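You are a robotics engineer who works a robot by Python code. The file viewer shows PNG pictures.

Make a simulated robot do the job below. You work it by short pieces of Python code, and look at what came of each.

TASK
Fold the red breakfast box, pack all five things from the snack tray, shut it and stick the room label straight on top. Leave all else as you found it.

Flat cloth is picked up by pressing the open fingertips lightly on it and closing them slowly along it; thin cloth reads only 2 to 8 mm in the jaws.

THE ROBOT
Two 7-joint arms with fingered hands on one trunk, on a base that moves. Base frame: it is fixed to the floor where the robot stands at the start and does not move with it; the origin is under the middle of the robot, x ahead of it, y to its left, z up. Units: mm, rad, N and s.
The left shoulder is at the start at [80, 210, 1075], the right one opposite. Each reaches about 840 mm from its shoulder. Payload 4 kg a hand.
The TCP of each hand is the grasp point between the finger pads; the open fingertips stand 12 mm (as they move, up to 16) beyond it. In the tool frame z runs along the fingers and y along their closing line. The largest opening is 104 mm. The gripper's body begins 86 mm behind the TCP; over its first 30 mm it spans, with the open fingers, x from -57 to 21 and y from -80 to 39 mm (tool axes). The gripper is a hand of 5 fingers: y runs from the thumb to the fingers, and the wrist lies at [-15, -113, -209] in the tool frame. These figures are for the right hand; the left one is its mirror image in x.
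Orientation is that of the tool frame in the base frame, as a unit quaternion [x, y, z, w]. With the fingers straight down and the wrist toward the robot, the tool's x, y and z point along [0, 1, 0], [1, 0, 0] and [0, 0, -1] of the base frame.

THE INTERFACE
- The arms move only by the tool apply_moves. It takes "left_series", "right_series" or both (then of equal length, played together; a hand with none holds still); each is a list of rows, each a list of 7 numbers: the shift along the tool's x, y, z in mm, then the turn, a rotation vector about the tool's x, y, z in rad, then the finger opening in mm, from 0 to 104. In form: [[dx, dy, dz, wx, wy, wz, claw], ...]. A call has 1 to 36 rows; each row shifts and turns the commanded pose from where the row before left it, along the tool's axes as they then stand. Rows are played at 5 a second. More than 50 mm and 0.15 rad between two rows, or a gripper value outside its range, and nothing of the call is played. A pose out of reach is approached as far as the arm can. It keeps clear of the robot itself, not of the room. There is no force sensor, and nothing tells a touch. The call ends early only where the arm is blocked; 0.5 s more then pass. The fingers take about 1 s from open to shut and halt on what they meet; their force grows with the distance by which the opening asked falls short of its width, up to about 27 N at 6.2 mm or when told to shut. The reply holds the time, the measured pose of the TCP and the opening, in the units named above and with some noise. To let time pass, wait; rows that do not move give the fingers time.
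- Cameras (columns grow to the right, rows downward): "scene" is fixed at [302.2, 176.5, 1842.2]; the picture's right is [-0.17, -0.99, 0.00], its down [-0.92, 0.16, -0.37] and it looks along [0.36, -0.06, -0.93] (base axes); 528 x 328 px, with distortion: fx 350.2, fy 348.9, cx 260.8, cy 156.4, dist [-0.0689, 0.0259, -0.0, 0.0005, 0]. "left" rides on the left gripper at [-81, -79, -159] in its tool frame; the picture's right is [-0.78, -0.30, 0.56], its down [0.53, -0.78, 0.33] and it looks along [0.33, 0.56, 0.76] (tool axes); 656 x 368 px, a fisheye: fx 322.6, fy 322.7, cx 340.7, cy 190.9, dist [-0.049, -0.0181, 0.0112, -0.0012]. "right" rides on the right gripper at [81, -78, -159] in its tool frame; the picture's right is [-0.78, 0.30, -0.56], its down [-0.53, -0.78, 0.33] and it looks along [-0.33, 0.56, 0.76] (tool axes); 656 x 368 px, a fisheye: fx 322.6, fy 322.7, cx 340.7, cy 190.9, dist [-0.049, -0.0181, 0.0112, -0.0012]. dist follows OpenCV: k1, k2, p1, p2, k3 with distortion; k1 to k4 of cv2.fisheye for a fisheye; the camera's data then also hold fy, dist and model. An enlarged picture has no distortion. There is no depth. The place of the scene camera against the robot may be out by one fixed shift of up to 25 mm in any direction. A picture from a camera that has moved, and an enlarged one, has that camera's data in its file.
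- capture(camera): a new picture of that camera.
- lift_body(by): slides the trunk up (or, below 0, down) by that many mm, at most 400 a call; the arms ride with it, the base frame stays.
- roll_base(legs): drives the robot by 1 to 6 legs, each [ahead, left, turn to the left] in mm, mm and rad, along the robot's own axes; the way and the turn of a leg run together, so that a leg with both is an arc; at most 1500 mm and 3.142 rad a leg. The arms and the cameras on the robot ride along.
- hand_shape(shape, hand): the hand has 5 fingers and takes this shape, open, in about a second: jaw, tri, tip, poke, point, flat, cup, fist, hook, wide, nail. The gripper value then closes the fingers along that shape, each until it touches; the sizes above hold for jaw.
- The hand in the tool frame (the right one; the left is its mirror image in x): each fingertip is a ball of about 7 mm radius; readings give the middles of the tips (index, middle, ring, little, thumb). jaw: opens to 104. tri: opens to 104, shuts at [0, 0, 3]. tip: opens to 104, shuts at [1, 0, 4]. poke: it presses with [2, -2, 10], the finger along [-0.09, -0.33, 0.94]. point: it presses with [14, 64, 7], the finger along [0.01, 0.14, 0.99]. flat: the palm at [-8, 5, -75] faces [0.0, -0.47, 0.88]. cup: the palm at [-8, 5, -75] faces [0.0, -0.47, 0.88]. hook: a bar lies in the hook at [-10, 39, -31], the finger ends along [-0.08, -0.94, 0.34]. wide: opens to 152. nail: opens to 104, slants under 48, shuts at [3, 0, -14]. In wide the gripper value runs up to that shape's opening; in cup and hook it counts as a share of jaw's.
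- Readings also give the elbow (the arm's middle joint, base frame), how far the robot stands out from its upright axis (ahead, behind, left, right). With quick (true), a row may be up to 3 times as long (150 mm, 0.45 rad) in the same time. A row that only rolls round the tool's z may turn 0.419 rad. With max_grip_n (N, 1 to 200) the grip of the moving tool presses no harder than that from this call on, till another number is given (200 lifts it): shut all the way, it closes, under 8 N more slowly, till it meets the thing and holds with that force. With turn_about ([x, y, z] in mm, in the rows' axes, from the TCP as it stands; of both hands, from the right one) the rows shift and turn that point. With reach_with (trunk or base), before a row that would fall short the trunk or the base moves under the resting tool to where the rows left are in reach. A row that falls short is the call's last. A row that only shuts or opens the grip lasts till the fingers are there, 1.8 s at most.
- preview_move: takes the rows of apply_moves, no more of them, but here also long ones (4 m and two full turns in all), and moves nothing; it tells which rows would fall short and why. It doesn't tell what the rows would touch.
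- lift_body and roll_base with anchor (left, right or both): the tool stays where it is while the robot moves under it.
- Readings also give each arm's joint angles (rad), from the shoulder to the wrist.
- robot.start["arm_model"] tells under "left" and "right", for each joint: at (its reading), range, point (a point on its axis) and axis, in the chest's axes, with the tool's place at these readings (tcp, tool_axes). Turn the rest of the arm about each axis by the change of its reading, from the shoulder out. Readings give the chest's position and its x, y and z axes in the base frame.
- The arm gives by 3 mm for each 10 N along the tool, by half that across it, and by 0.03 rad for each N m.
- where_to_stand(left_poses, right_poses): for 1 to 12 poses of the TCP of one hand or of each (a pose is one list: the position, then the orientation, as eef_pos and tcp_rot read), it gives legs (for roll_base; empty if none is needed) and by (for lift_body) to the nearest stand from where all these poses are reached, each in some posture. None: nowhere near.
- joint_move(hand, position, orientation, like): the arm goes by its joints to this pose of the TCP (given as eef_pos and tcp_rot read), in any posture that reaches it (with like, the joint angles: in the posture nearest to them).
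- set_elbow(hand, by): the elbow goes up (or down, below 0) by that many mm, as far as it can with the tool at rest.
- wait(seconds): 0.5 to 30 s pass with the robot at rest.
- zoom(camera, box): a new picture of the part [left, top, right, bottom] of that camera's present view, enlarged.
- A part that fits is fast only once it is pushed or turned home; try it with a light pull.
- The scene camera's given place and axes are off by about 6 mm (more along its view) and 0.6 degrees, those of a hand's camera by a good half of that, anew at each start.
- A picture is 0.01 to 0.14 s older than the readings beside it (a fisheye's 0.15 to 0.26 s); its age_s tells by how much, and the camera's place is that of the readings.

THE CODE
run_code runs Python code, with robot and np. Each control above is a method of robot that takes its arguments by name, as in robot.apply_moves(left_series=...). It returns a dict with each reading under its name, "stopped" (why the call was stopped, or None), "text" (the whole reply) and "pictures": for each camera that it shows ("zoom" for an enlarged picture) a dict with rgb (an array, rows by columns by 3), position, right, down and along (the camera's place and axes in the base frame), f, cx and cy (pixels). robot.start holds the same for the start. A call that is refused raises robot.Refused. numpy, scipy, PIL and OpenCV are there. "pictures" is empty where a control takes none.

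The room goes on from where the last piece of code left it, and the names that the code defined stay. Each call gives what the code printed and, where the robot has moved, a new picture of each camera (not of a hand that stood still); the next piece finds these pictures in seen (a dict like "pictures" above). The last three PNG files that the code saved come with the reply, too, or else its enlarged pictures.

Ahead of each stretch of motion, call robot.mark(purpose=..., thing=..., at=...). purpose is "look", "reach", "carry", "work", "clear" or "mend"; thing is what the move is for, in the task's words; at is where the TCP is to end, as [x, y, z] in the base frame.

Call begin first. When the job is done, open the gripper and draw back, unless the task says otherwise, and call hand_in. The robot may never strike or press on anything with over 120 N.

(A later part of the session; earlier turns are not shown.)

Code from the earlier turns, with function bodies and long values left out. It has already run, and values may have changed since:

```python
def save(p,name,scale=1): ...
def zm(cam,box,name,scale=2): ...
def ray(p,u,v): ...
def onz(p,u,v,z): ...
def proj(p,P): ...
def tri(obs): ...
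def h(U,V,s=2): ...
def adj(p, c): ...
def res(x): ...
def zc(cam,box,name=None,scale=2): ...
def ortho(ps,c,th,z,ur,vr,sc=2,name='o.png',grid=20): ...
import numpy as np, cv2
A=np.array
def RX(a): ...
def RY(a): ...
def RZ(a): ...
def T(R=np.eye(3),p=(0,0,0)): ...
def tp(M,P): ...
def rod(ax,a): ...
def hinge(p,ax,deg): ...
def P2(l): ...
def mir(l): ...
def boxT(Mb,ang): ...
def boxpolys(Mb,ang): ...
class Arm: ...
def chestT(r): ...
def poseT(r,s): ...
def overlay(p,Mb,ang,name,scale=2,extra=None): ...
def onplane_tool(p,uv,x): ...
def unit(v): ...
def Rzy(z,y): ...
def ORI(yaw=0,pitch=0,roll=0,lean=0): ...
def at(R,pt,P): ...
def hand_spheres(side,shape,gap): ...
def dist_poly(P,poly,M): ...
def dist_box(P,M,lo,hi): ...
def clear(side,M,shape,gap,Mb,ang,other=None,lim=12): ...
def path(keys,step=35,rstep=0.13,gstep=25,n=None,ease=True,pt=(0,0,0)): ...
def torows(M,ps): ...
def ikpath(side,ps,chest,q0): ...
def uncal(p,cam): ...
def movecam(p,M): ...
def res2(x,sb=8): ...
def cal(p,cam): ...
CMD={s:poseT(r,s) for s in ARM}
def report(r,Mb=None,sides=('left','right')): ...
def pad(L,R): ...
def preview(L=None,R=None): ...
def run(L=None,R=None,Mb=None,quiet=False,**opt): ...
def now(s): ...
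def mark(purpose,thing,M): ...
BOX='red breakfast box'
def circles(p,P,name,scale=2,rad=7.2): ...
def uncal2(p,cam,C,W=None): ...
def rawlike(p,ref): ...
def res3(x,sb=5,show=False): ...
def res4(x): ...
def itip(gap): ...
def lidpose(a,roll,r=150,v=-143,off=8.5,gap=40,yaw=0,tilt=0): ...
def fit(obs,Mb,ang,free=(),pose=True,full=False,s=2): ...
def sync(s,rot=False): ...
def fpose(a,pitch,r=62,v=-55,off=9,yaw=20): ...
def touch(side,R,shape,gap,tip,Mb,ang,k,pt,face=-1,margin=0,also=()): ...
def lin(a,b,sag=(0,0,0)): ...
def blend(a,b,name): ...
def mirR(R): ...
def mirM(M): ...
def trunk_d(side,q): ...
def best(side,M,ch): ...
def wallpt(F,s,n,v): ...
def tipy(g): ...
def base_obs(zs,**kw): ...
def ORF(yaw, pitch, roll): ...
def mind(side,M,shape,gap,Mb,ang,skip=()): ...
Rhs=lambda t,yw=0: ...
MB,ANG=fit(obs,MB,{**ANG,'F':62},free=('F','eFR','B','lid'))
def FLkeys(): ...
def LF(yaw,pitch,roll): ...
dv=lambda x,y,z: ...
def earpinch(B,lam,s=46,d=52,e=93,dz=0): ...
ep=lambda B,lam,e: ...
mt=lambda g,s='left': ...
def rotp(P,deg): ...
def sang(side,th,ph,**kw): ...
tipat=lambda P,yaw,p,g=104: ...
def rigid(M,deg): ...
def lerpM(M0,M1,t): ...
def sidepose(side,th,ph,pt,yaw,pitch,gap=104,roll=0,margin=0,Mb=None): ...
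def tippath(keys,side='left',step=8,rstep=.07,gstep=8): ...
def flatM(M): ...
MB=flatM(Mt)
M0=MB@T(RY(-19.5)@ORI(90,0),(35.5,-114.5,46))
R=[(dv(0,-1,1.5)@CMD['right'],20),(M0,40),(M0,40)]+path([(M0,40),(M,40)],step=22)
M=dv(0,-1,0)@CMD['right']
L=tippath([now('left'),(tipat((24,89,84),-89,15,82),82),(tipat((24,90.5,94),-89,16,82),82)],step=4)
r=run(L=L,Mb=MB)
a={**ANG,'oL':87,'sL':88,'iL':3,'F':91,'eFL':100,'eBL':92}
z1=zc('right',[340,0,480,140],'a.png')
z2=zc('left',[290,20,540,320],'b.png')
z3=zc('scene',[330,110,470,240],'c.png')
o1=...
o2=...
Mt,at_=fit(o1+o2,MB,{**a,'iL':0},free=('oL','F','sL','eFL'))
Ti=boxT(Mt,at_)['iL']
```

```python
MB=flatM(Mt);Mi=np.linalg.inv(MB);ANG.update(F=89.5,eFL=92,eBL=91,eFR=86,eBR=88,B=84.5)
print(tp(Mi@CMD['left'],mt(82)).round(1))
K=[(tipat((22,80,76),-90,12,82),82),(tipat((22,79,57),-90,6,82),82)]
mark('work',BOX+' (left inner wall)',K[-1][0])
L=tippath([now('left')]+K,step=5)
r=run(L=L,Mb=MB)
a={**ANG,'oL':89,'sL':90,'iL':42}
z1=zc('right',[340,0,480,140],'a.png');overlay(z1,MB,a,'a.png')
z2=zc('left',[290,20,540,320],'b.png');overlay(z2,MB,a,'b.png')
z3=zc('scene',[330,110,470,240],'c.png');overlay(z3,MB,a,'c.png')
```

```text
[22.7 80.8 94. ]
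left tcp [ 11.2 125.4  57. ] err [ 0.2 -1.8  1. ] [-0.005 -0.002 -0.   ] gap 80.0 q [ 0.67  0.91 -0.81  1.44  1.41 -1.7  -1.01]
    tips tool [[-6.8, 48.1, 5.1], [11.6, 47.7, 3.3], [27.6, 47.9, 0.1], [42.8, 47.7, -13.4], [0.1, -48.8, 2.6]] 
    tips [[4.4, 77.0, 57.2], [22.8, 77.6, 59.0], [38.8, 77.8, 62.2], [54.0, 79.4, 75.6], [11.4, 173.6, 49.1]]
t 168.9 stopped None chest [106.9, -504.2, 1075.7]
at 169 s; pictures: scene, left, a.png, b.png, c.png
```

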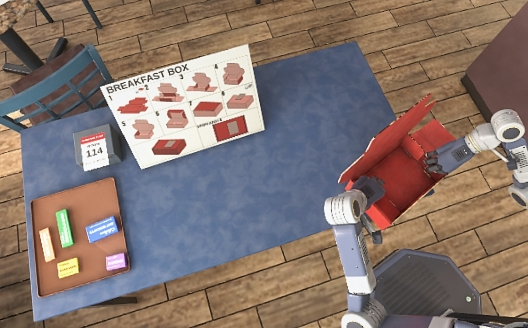

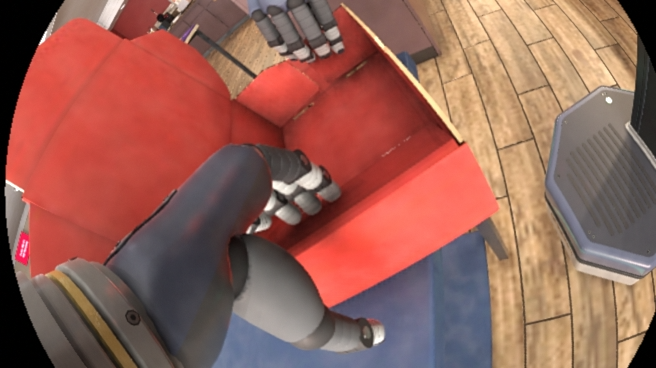

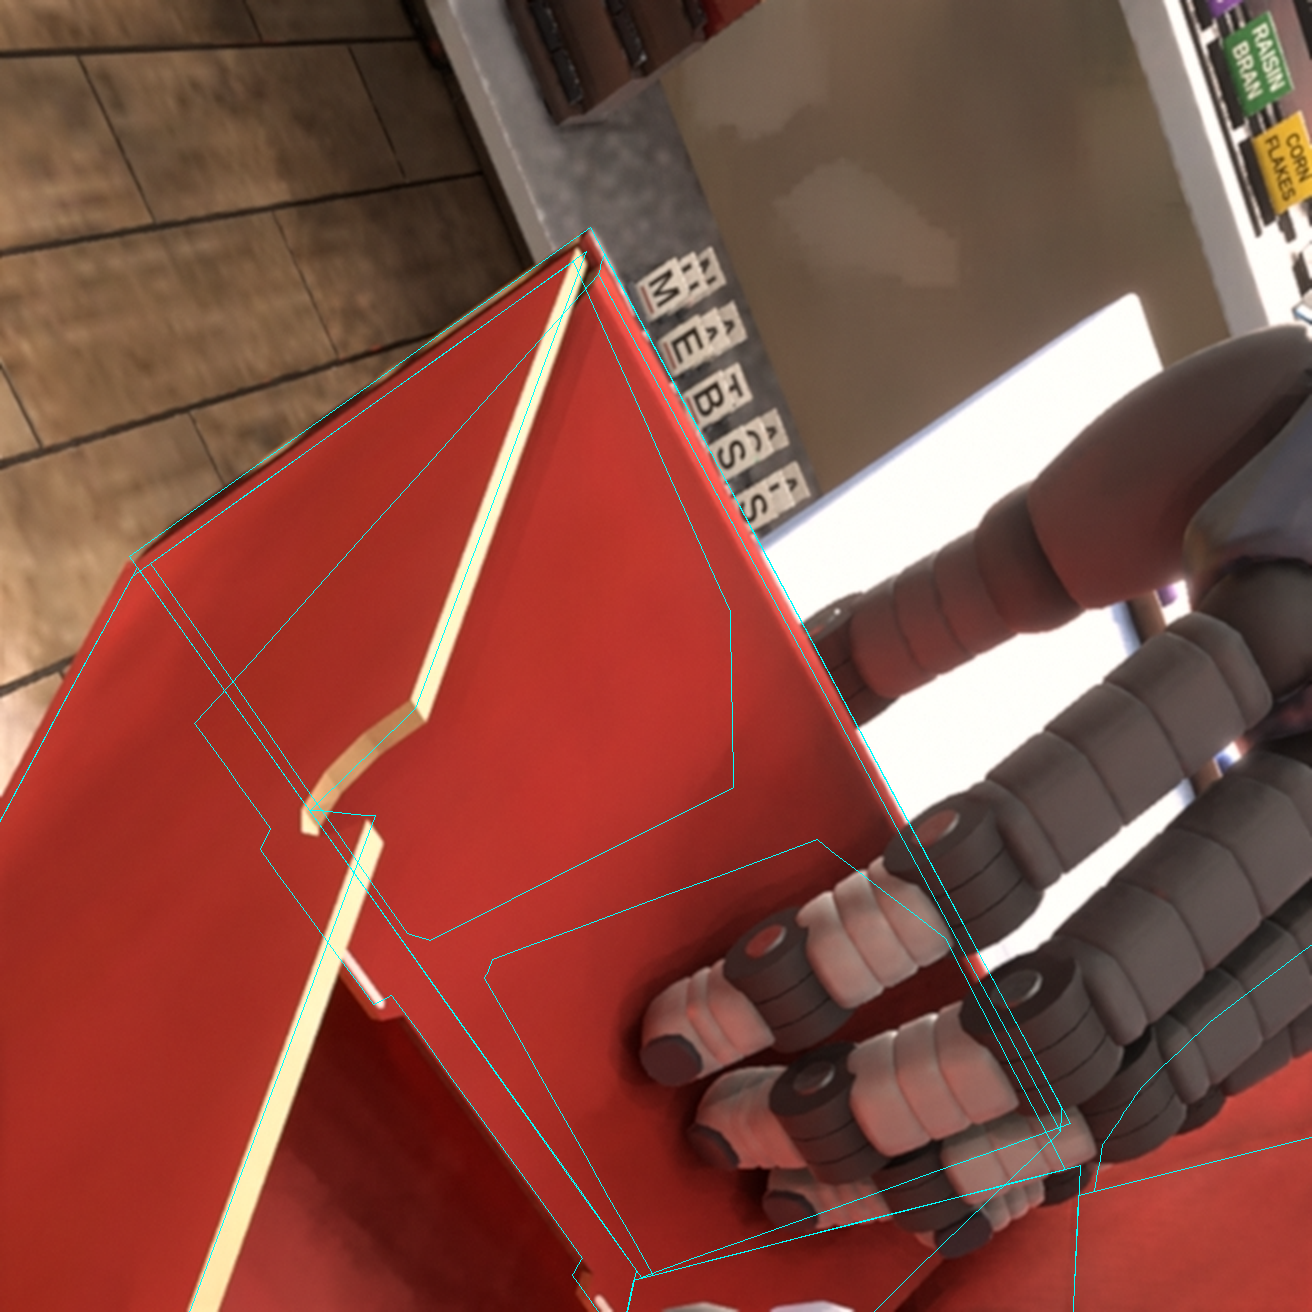

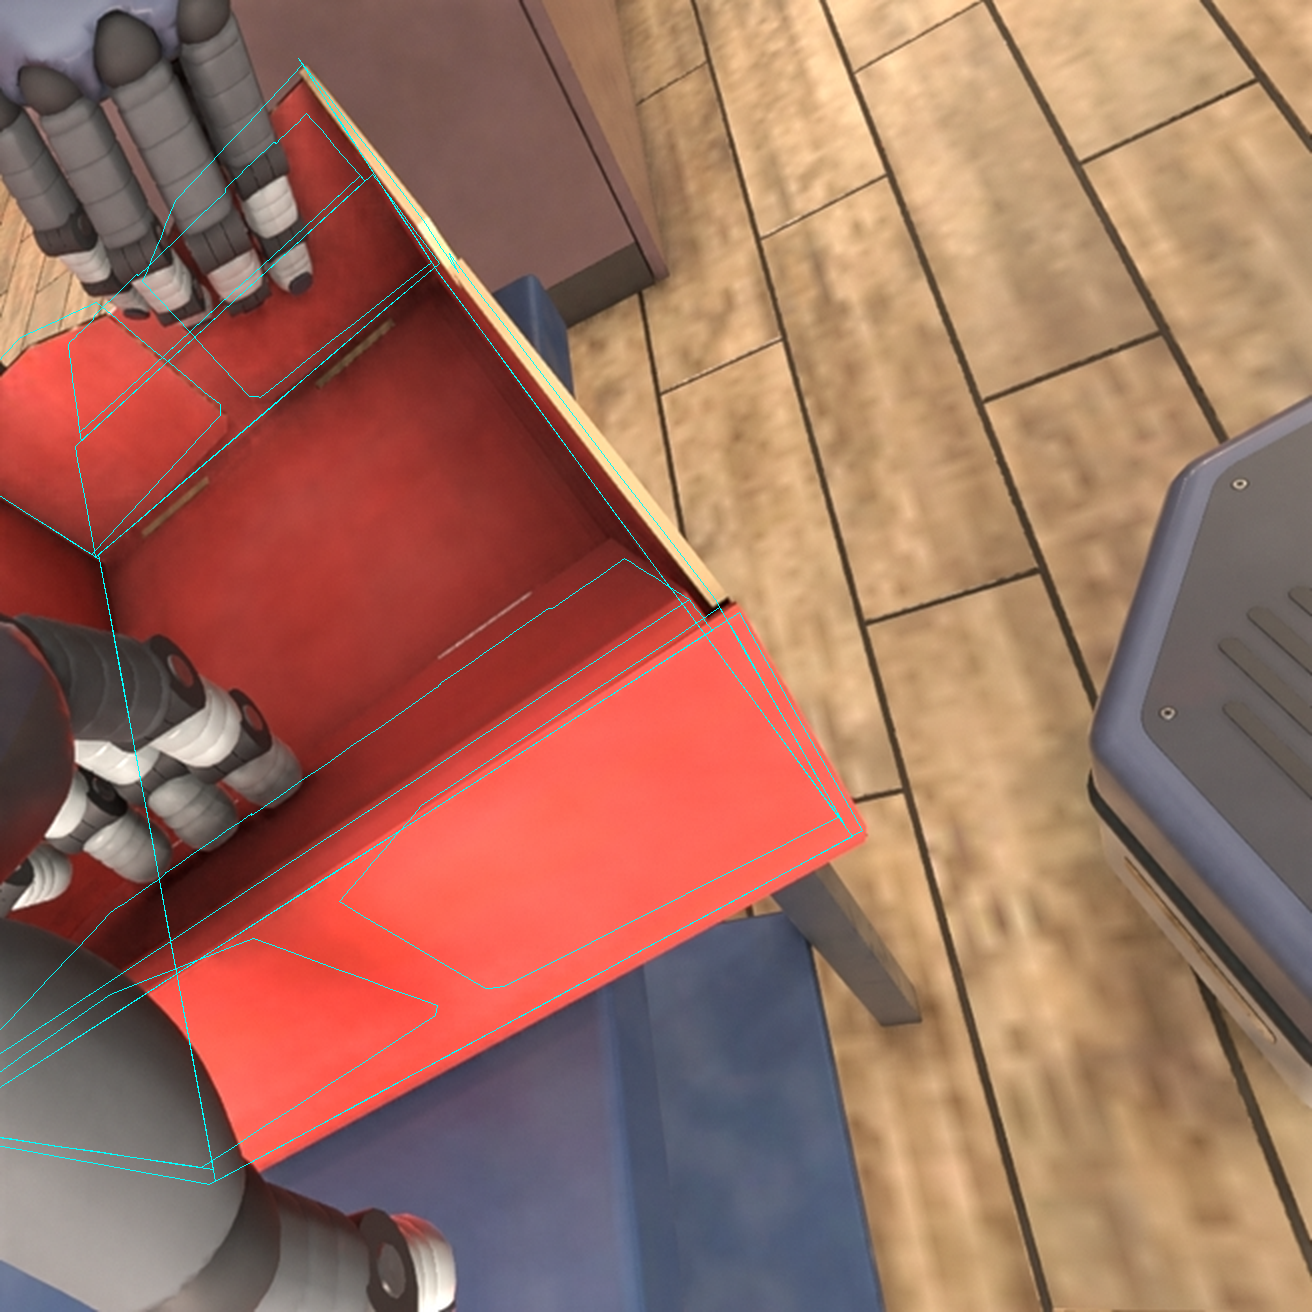

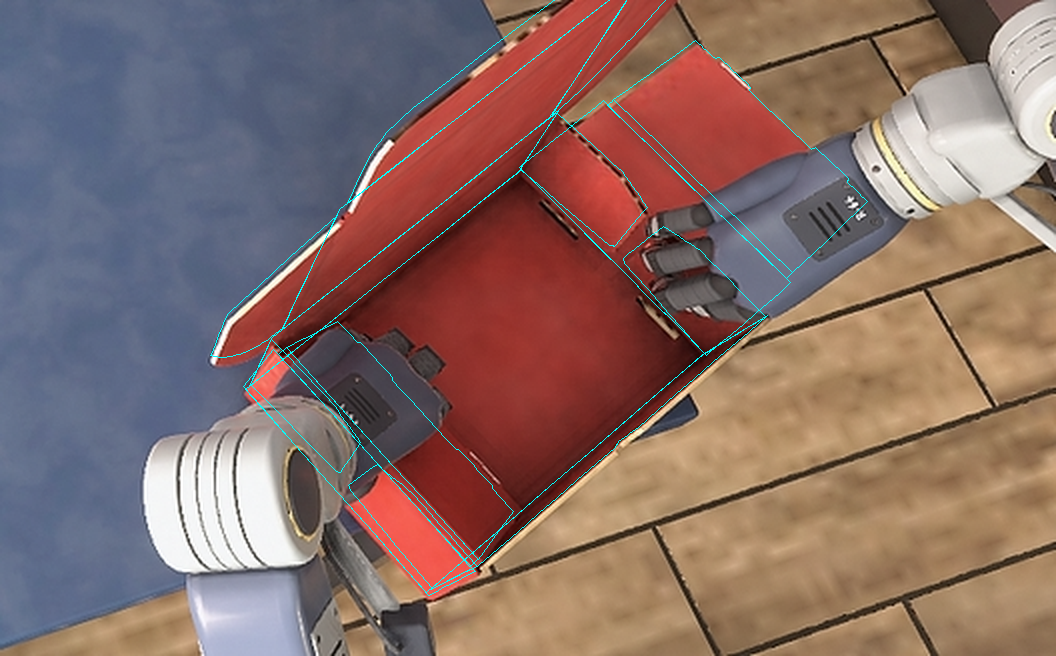

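```python
hp=lambda v,w,p,u=11: MB@T(ORI(-90,p),(u,v,w))
L=[(hp(124,54,5),72),(hp(121,52,4),62),(hp(118.5,50,3),52),(hp(117,48,2),42),(hp(118,46,1),33),(hp(120,44,0),25),(hp(121.5,43,0),18),(hp(122.5,42,0),12),(hp(122.5,42,0),0),(hp(122.5,42,0),0)]
R=[(dv(0,k,0)@CMD['right'],0) for k in (1,2,3,4,5)]
r=run(L=L,R=R,Mb=MB)
a={**ANG,'oL':90,'sL':90,'iL':90,'eFR':92}
z1=zc('right',[340,0,480,140],'a.png')
z2=zc('left',[260,60,540,340],'b.png');overlay(z2,MB,a,'b.png')
z3=zc('scene',[330,110,470,240],'c.png');overlay(z3,MB,a,'c.png')
```

```text
left tcp [ 11.7 122.1  40.6] err [ 0.7 -0.4 -1.4] [0.002 0.001 0.003] gap 32.3 q [ 0.65  0.94 -0.88  1.45  1.35 -1.69 -0.96]
    tips tool [[-5.8, 22.4, 4.3], [11.2, 23.9, 3.0], [26.8, 24.4, -0.3], [42.5, 22.4, -12.6], [0.4, -17.7, 1.4]] 
    tips [[5.9, 99.7, 36.3], [22.9, 98.3, 37.5], [38.5, 97.8, 40.8], [54.3, 99.8, 53.1], [12.0, 139.8, 39.2]]
right tcp [ -41.2 -118.4   46.3] err [ 1.   3.3 -0.7] [ 0.004  0.002 -0.001] gap 0.0 q [ 0.53  0.66 -0.66  1.79  1.07 -1.78 -1.08]
    tips tool [[6.7, 2.1, 3.7], [-10.7, 2.9, 2.4], [-27.6, 0.9, -0.9], [-41.4, 2.2, -11.8], [1.0, -9.0, 1.7]] 
    tips [[-46.7, -116.2, 41.1], [-30.2, -115.6, 46.5], [-14.6, -117.8, 53.8], [-3.8, -116.7, 67.7], [-41.8, -127.4, 44.4]]
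t 172.0 stopped None chest [107.1, -503.8, 1075.8]
at 172 s; pictures: scene, right, left, a.png, b.png, c.png
```

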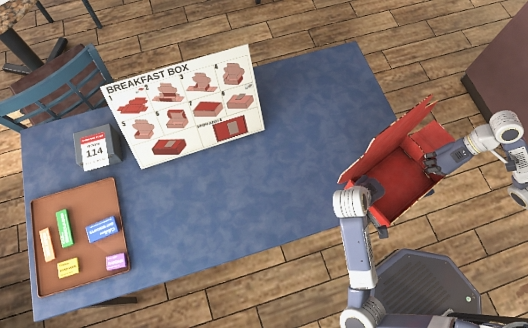

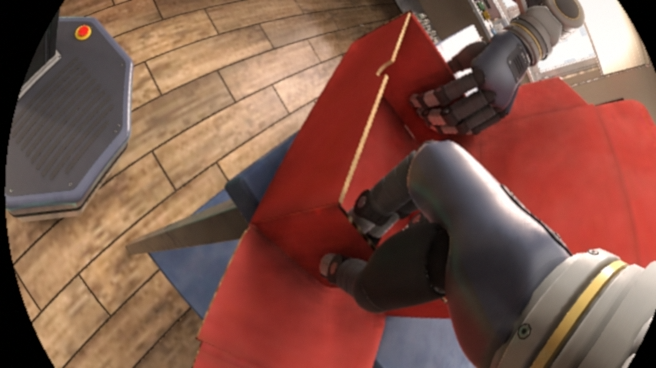

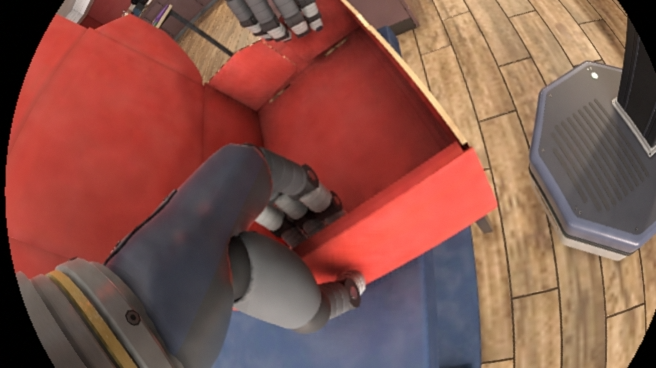

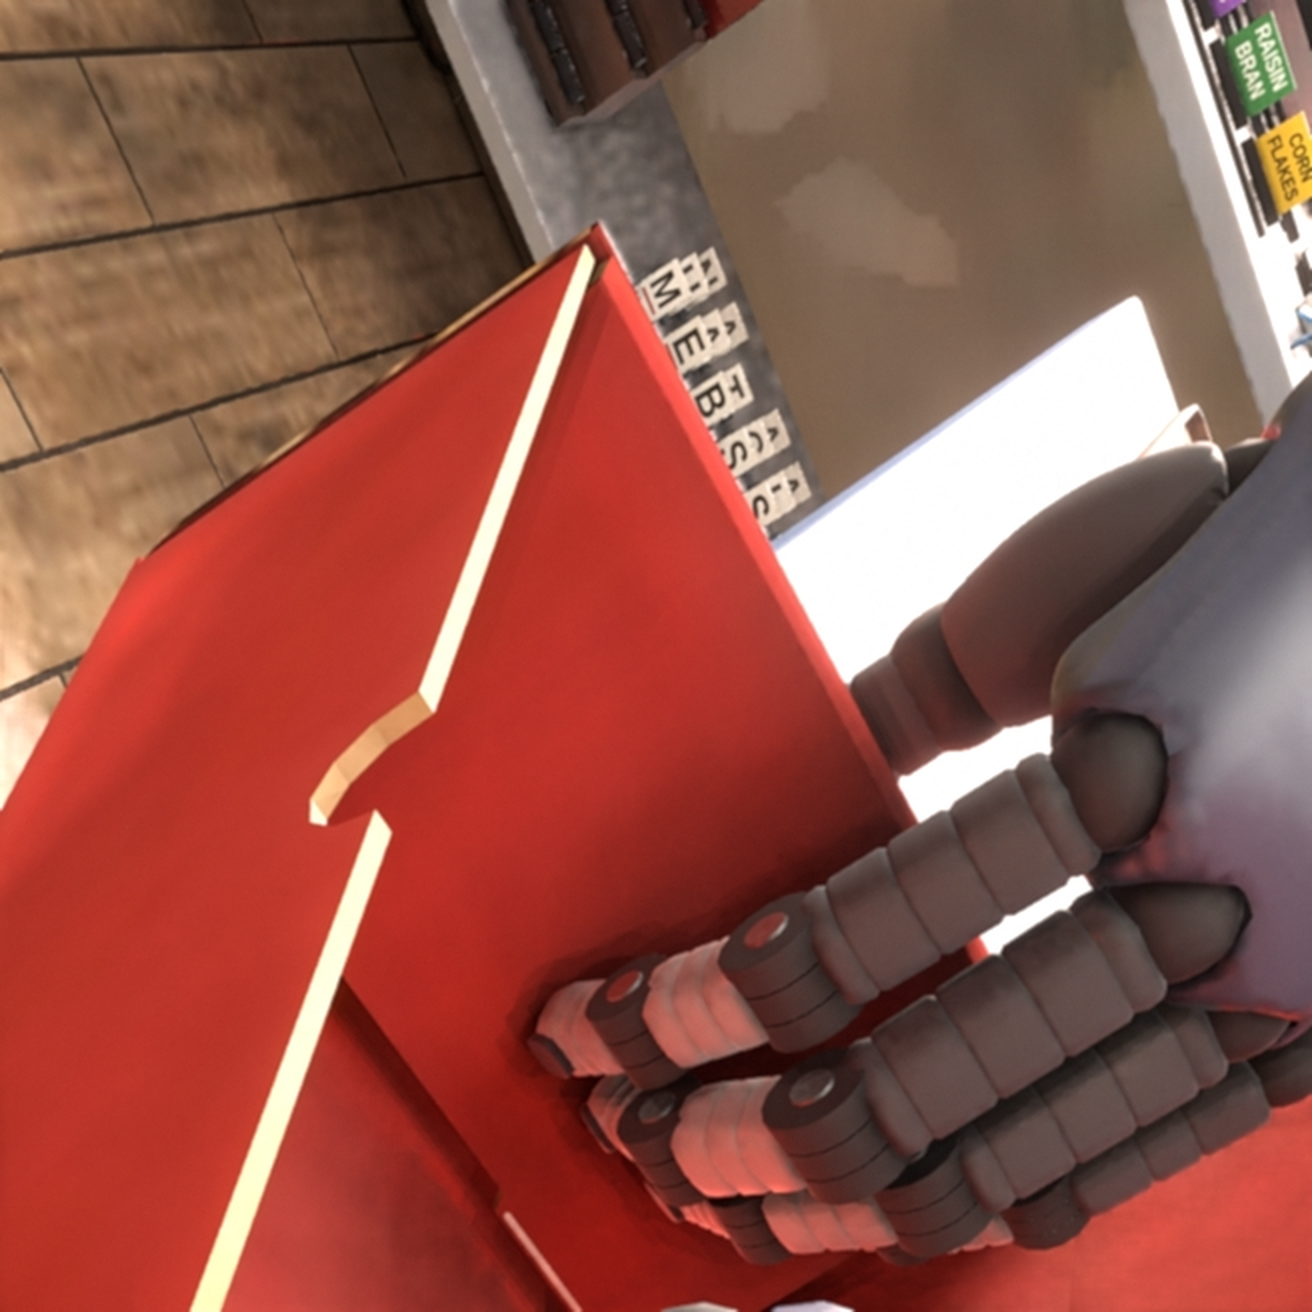

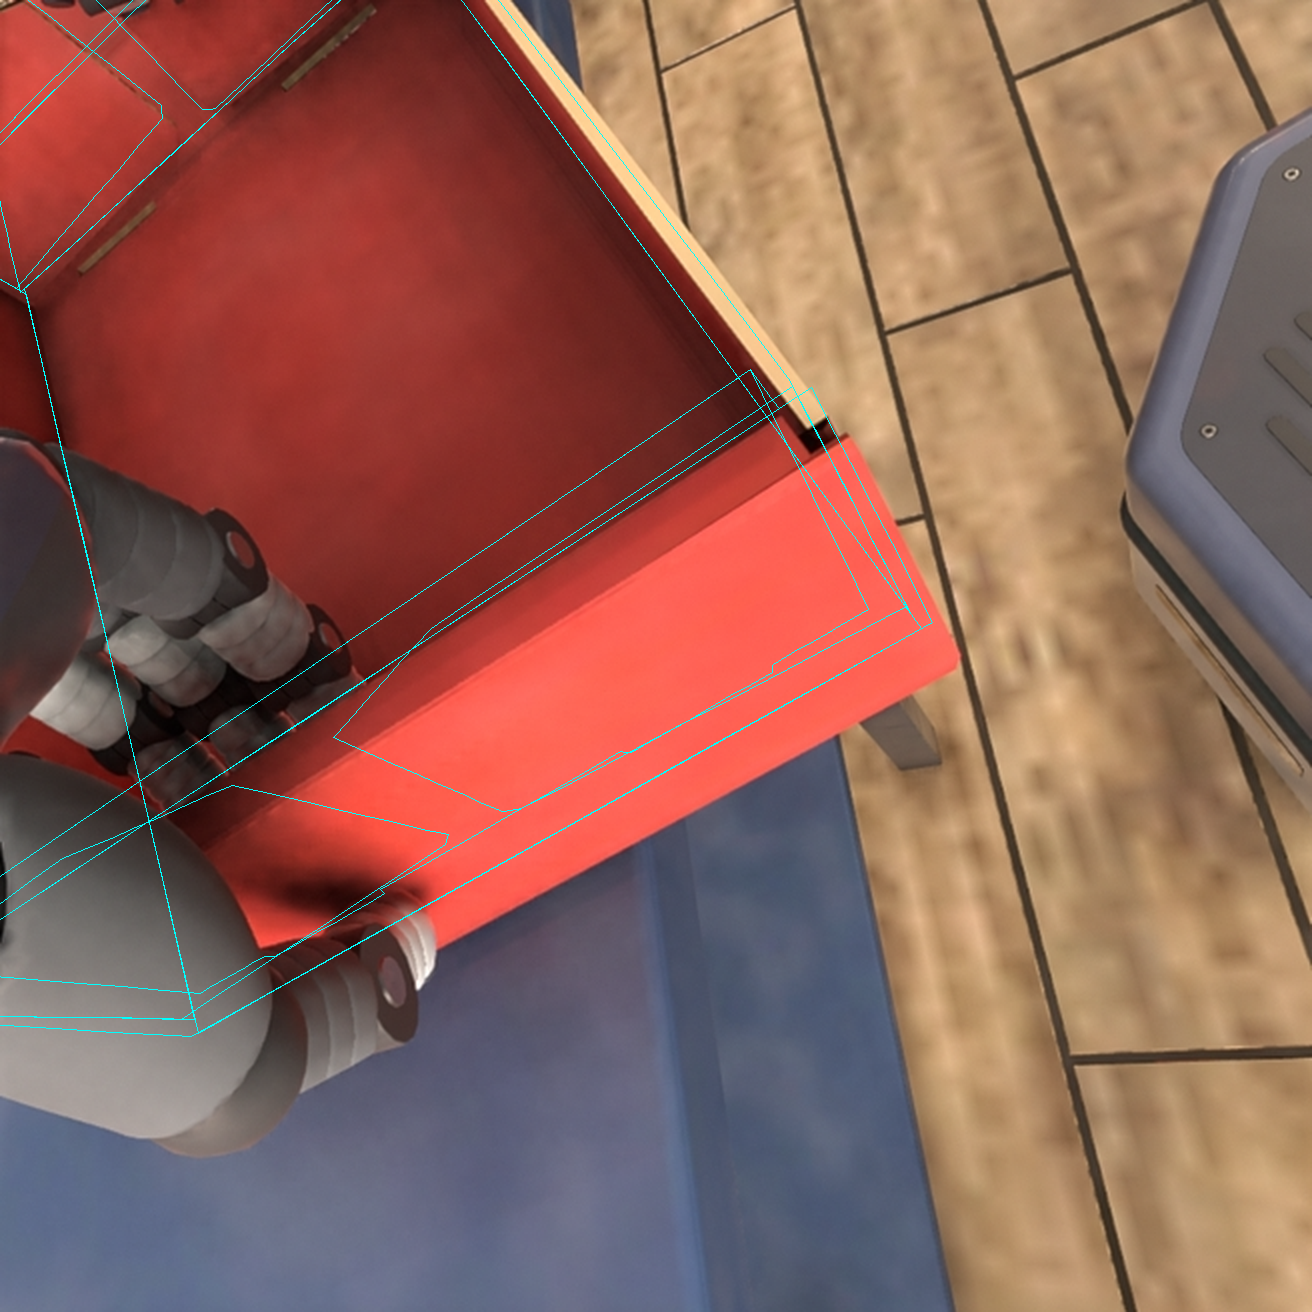

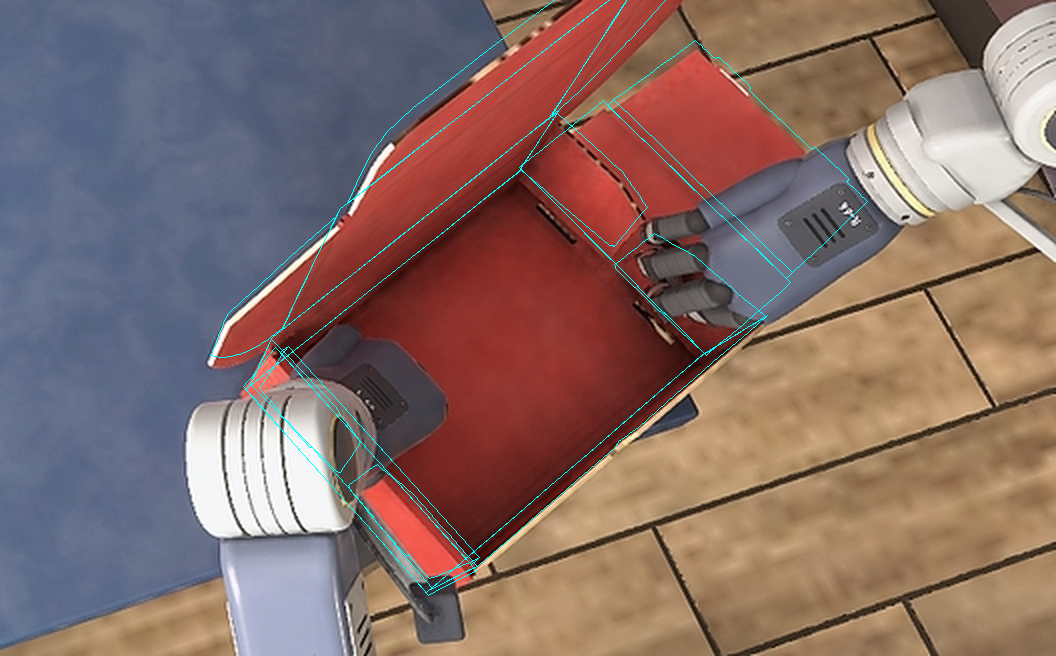

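```python
z1=zc('right',[380,100,440,160],'a.png')
z4=zc('right',[385,0,435,50],'c.png')
z2=zc('left',[420,120,500,200],'b.png')
print(robot.capture(camera='left')['text'])
```

```text
taken
at 172 s; pictures: a.png, c.png, b.png
```

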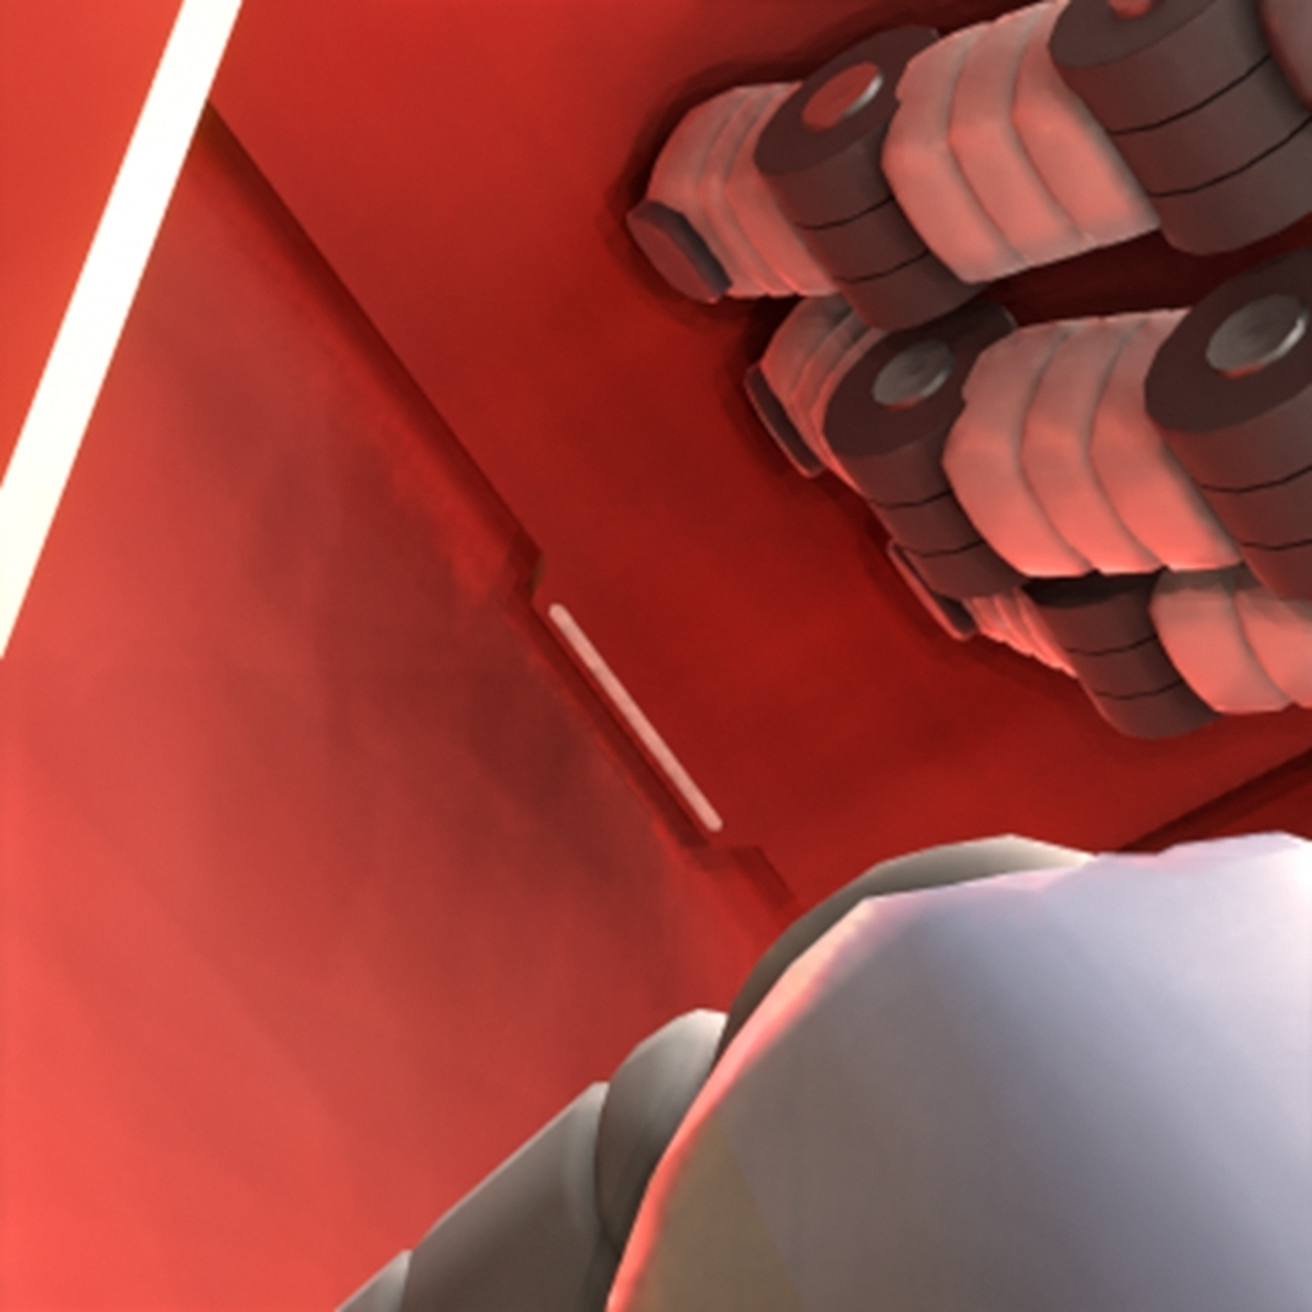

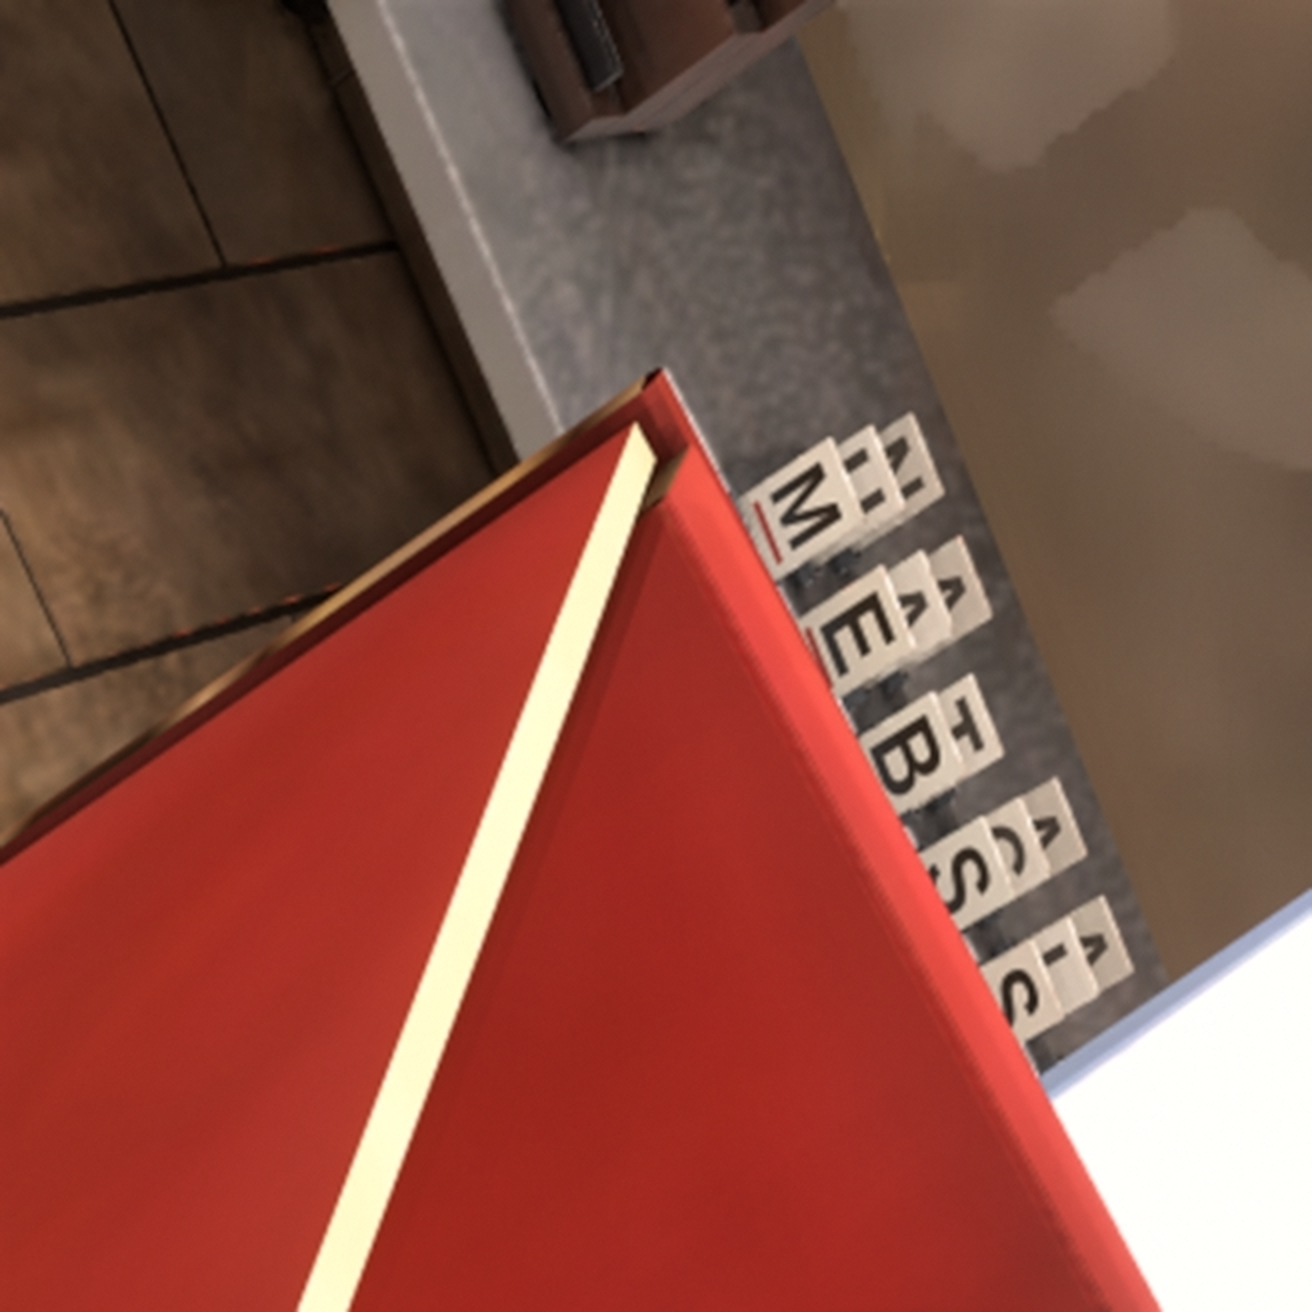

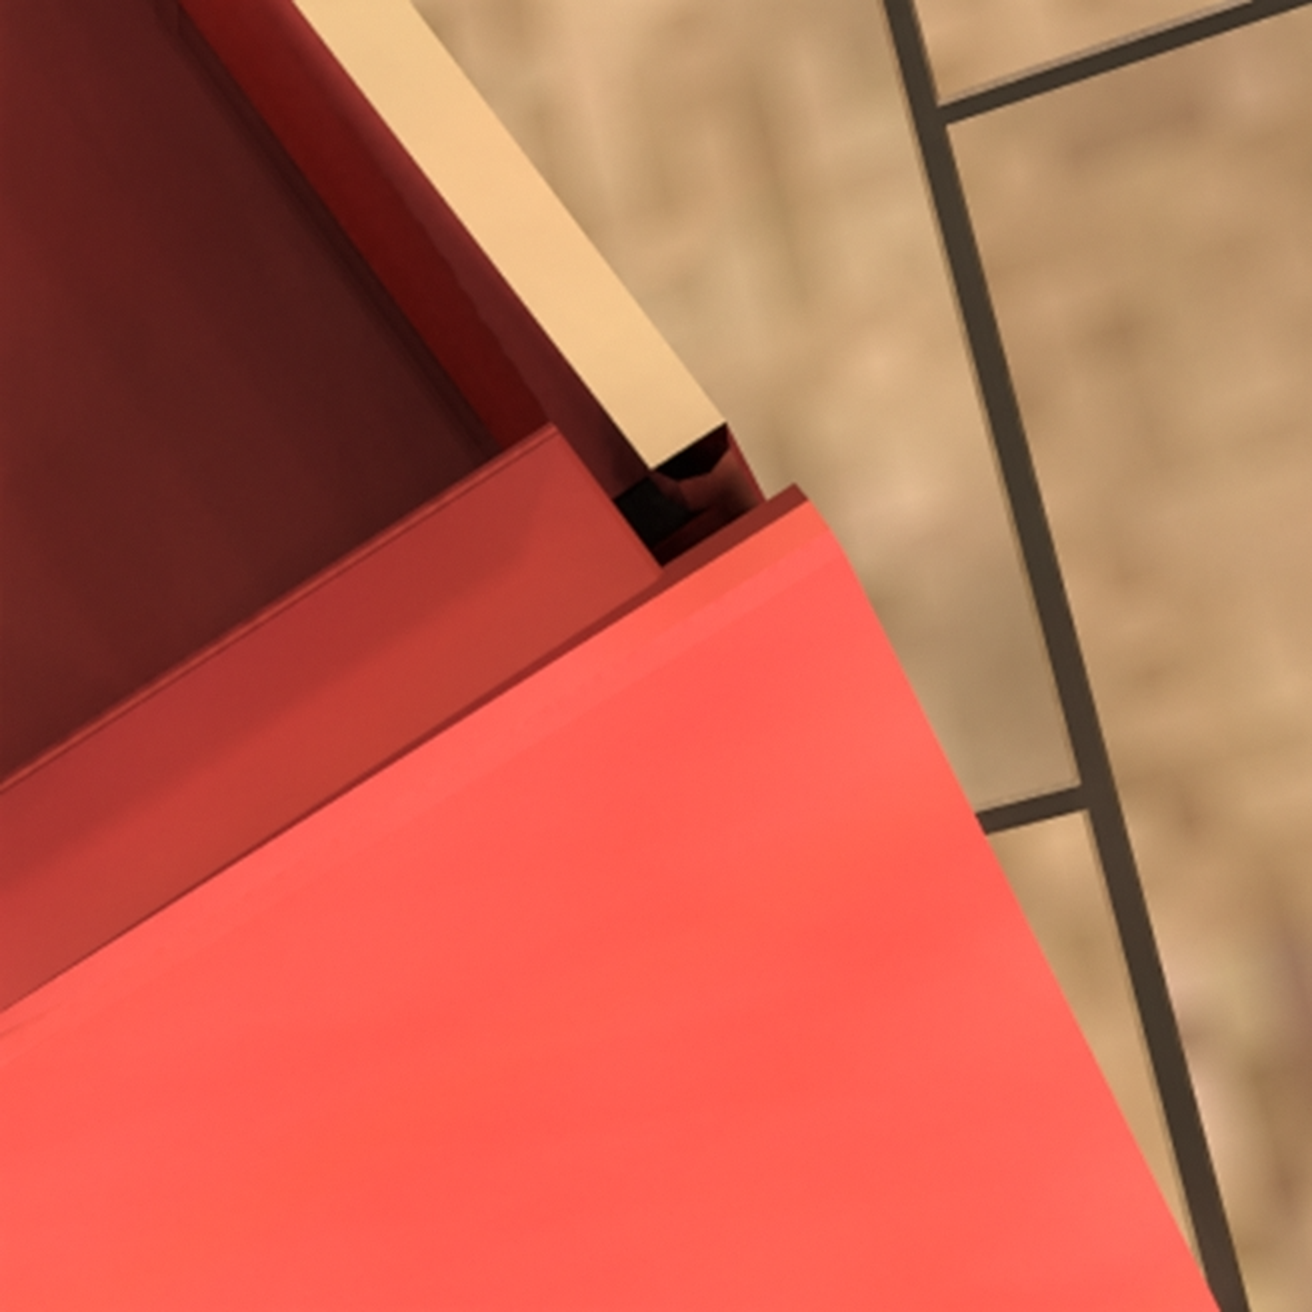

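```python
z5=zc('left',[260,60,540,340]);z3=zc('scene',[330,110,470,240]);z6=zc('right',[340,0,480,140])
o=[(z1,'iL',(28.7,295.7,0),(530,597)),(z1,'iL',(57.4,295.7,0),(712,845)),(z1,'iL',(27.7,292.7,0),(541,551)),
   (z4,'F',(-162.2,122.6,1.5),(647,440)),(z4,'oL',(-83,207.2,1.5),(652,380)),(z4,'sL',(-79.1,213.6,0),(662,503)),(z4,'sL',(-79.1,207.2,0),(690,446)),
   (z2,'F',(-162.2,122.6,1.5),(689,446)),(z2,'sL',(-79.1,213.6,0),(554,428)),(z2,'oL',(-83,207.2,0),(830,535)),
   (z5,'base',(-83,126.5,0),(958,668)),(z5,'base',(43.2,-119.4,3),(117,238)),(z5,'base',(-43.2,-119.4,3),(329,48)),(z6,'F',(-162,10,1.5),(428,701)),(z6,'F',(-162,-10,1.5),(382,821))]
o+=base_obs(z3,sRf=(556,223),sRn=(654,322),iRf=(694,50))
Mt,at_=fit(o,MB,{**ANG,'oL':89,'sL':100,'iL':58},free=('oL','F','sL','iL'))
Ti=boxT(Mt,at_)['iL'];print(tp(np.linalg.inv(Mt)@Ti,[(43,295.7,0),(43,295.7,3),(0,213.6,1.5)]).round(1))
print(tp(np.linalg.inv(Ti),tp(poseT(r,'left'),A(r['left_fingertips']))).round(1))
print(tp(np.linalg.inv(Mt),tp(poseT(r,'left'),A(r['left_fingertips']))).round(1))
```

```text
fit [-0.8  6.6 -0.6] {'oL': np.float64(90.0), 'F': np.float64(89.9), 'sL': np.float64(103.7), 'iL': np.float64(56.9)}  res [-0.9, -0.4, -0.6, 0.0, 0.4, 0.9, -0.0, -0.3, -0.3, 0.2, -0.0, -0.9, 0.8, -1.1, -0.4, 0.9, -0.3, -0.1, -0.6, 0.2, 0.5, 0.0, -1.1, -2.2, -0.7, -2.4, -0.4, 0.4, 0.2, -1.2, -2.0, 0.1, -3.0, 0.2, 1.0, -1.5]
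[[ 43.   90.6   4.7]
 [ 43.   93.4   3.7]
 [  0.  119.4  81.6]]
[[  5.7 265.1  -8.1]
 [ 22.8 264.3  -9.7]
 [ 38.4 261.3 -11.1]
 [ 54.1 249.  -13.1]
 [ 11.4 248.9  28.8]]
[[  5.7  93.2  36.3]
 [ 22.8  91.9  37.5]
 [ 38.4  91.6  40.8]
 [ 54.1  93.8  53.1]
 [ 11.4 133.4  39.2]]
at 172 s; pictures: 315_zoom.png, 316_zoom.png, 317_zoom.png
```

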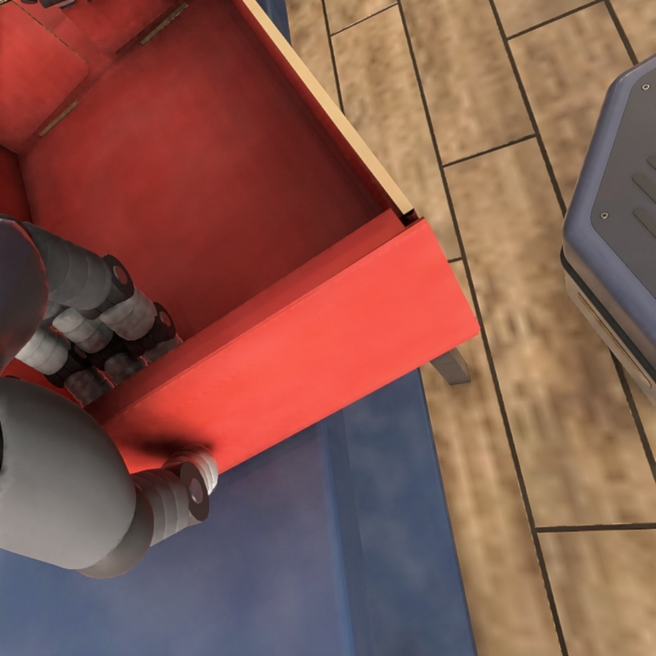

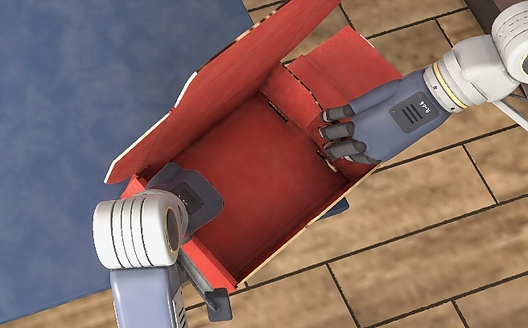

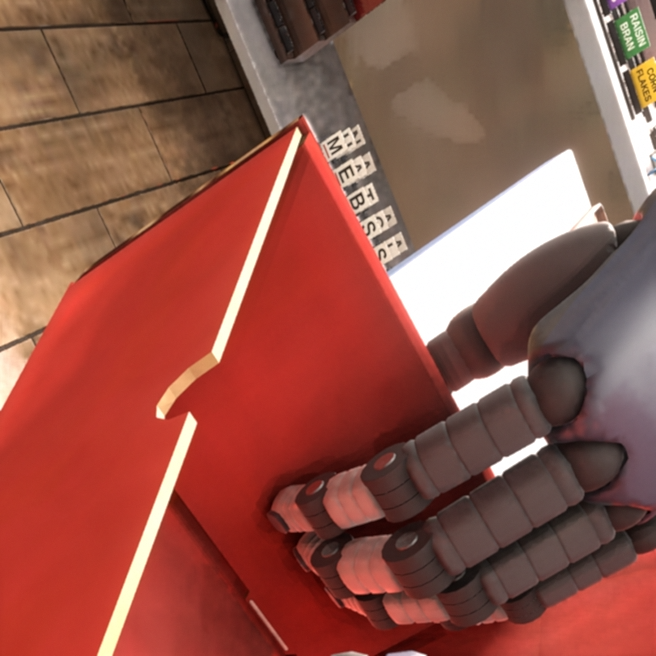

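```python
M0=CMD['left'].copy();th_pt=A((0,-17.7,1.4));P0=tp(M0,th_pt)
L=[(at(MB[:3,:3]@ORI(-90,p),th_pt,P0+[0,0,-.1*p]),0) for p in (2.5,5,7.5,10,10,10)]
r=run(L=L,Mb=MB)
z1=zc('right',[380,90,450,160],'a.png')
z2=zc('left',[400,100,520,220],'b.png')
```

```text
left tcp [ 13.8 121.8  44.1] err [ 2.8 -1.2  0. ] [ 0.005 -0.     0.001] gap 14.3 q [ 0.69  0.87 -0.82  1.42  1.44 -1.67 -1.07]
    tips tool [[-6.0, 11.8, 3.6], [11.1, 13.4, 2.4], [26.6, 14.4, -1.2], [42.5, 15.0, -12.1], [0.3, -7.8, 0.0]] 
    tips [[7.8, 109.6, 42.5], [24.9, 108.2, 44.0], [40.4, 107.8, 47.7], [56.3, 109.1, 58.6], [14.1, 129.5, 42.8]]
t 174.0 stopped None chest [107.1, -503.9, 1075.8]
at 174 s; pictures: scene, left, a.png, b.png
```

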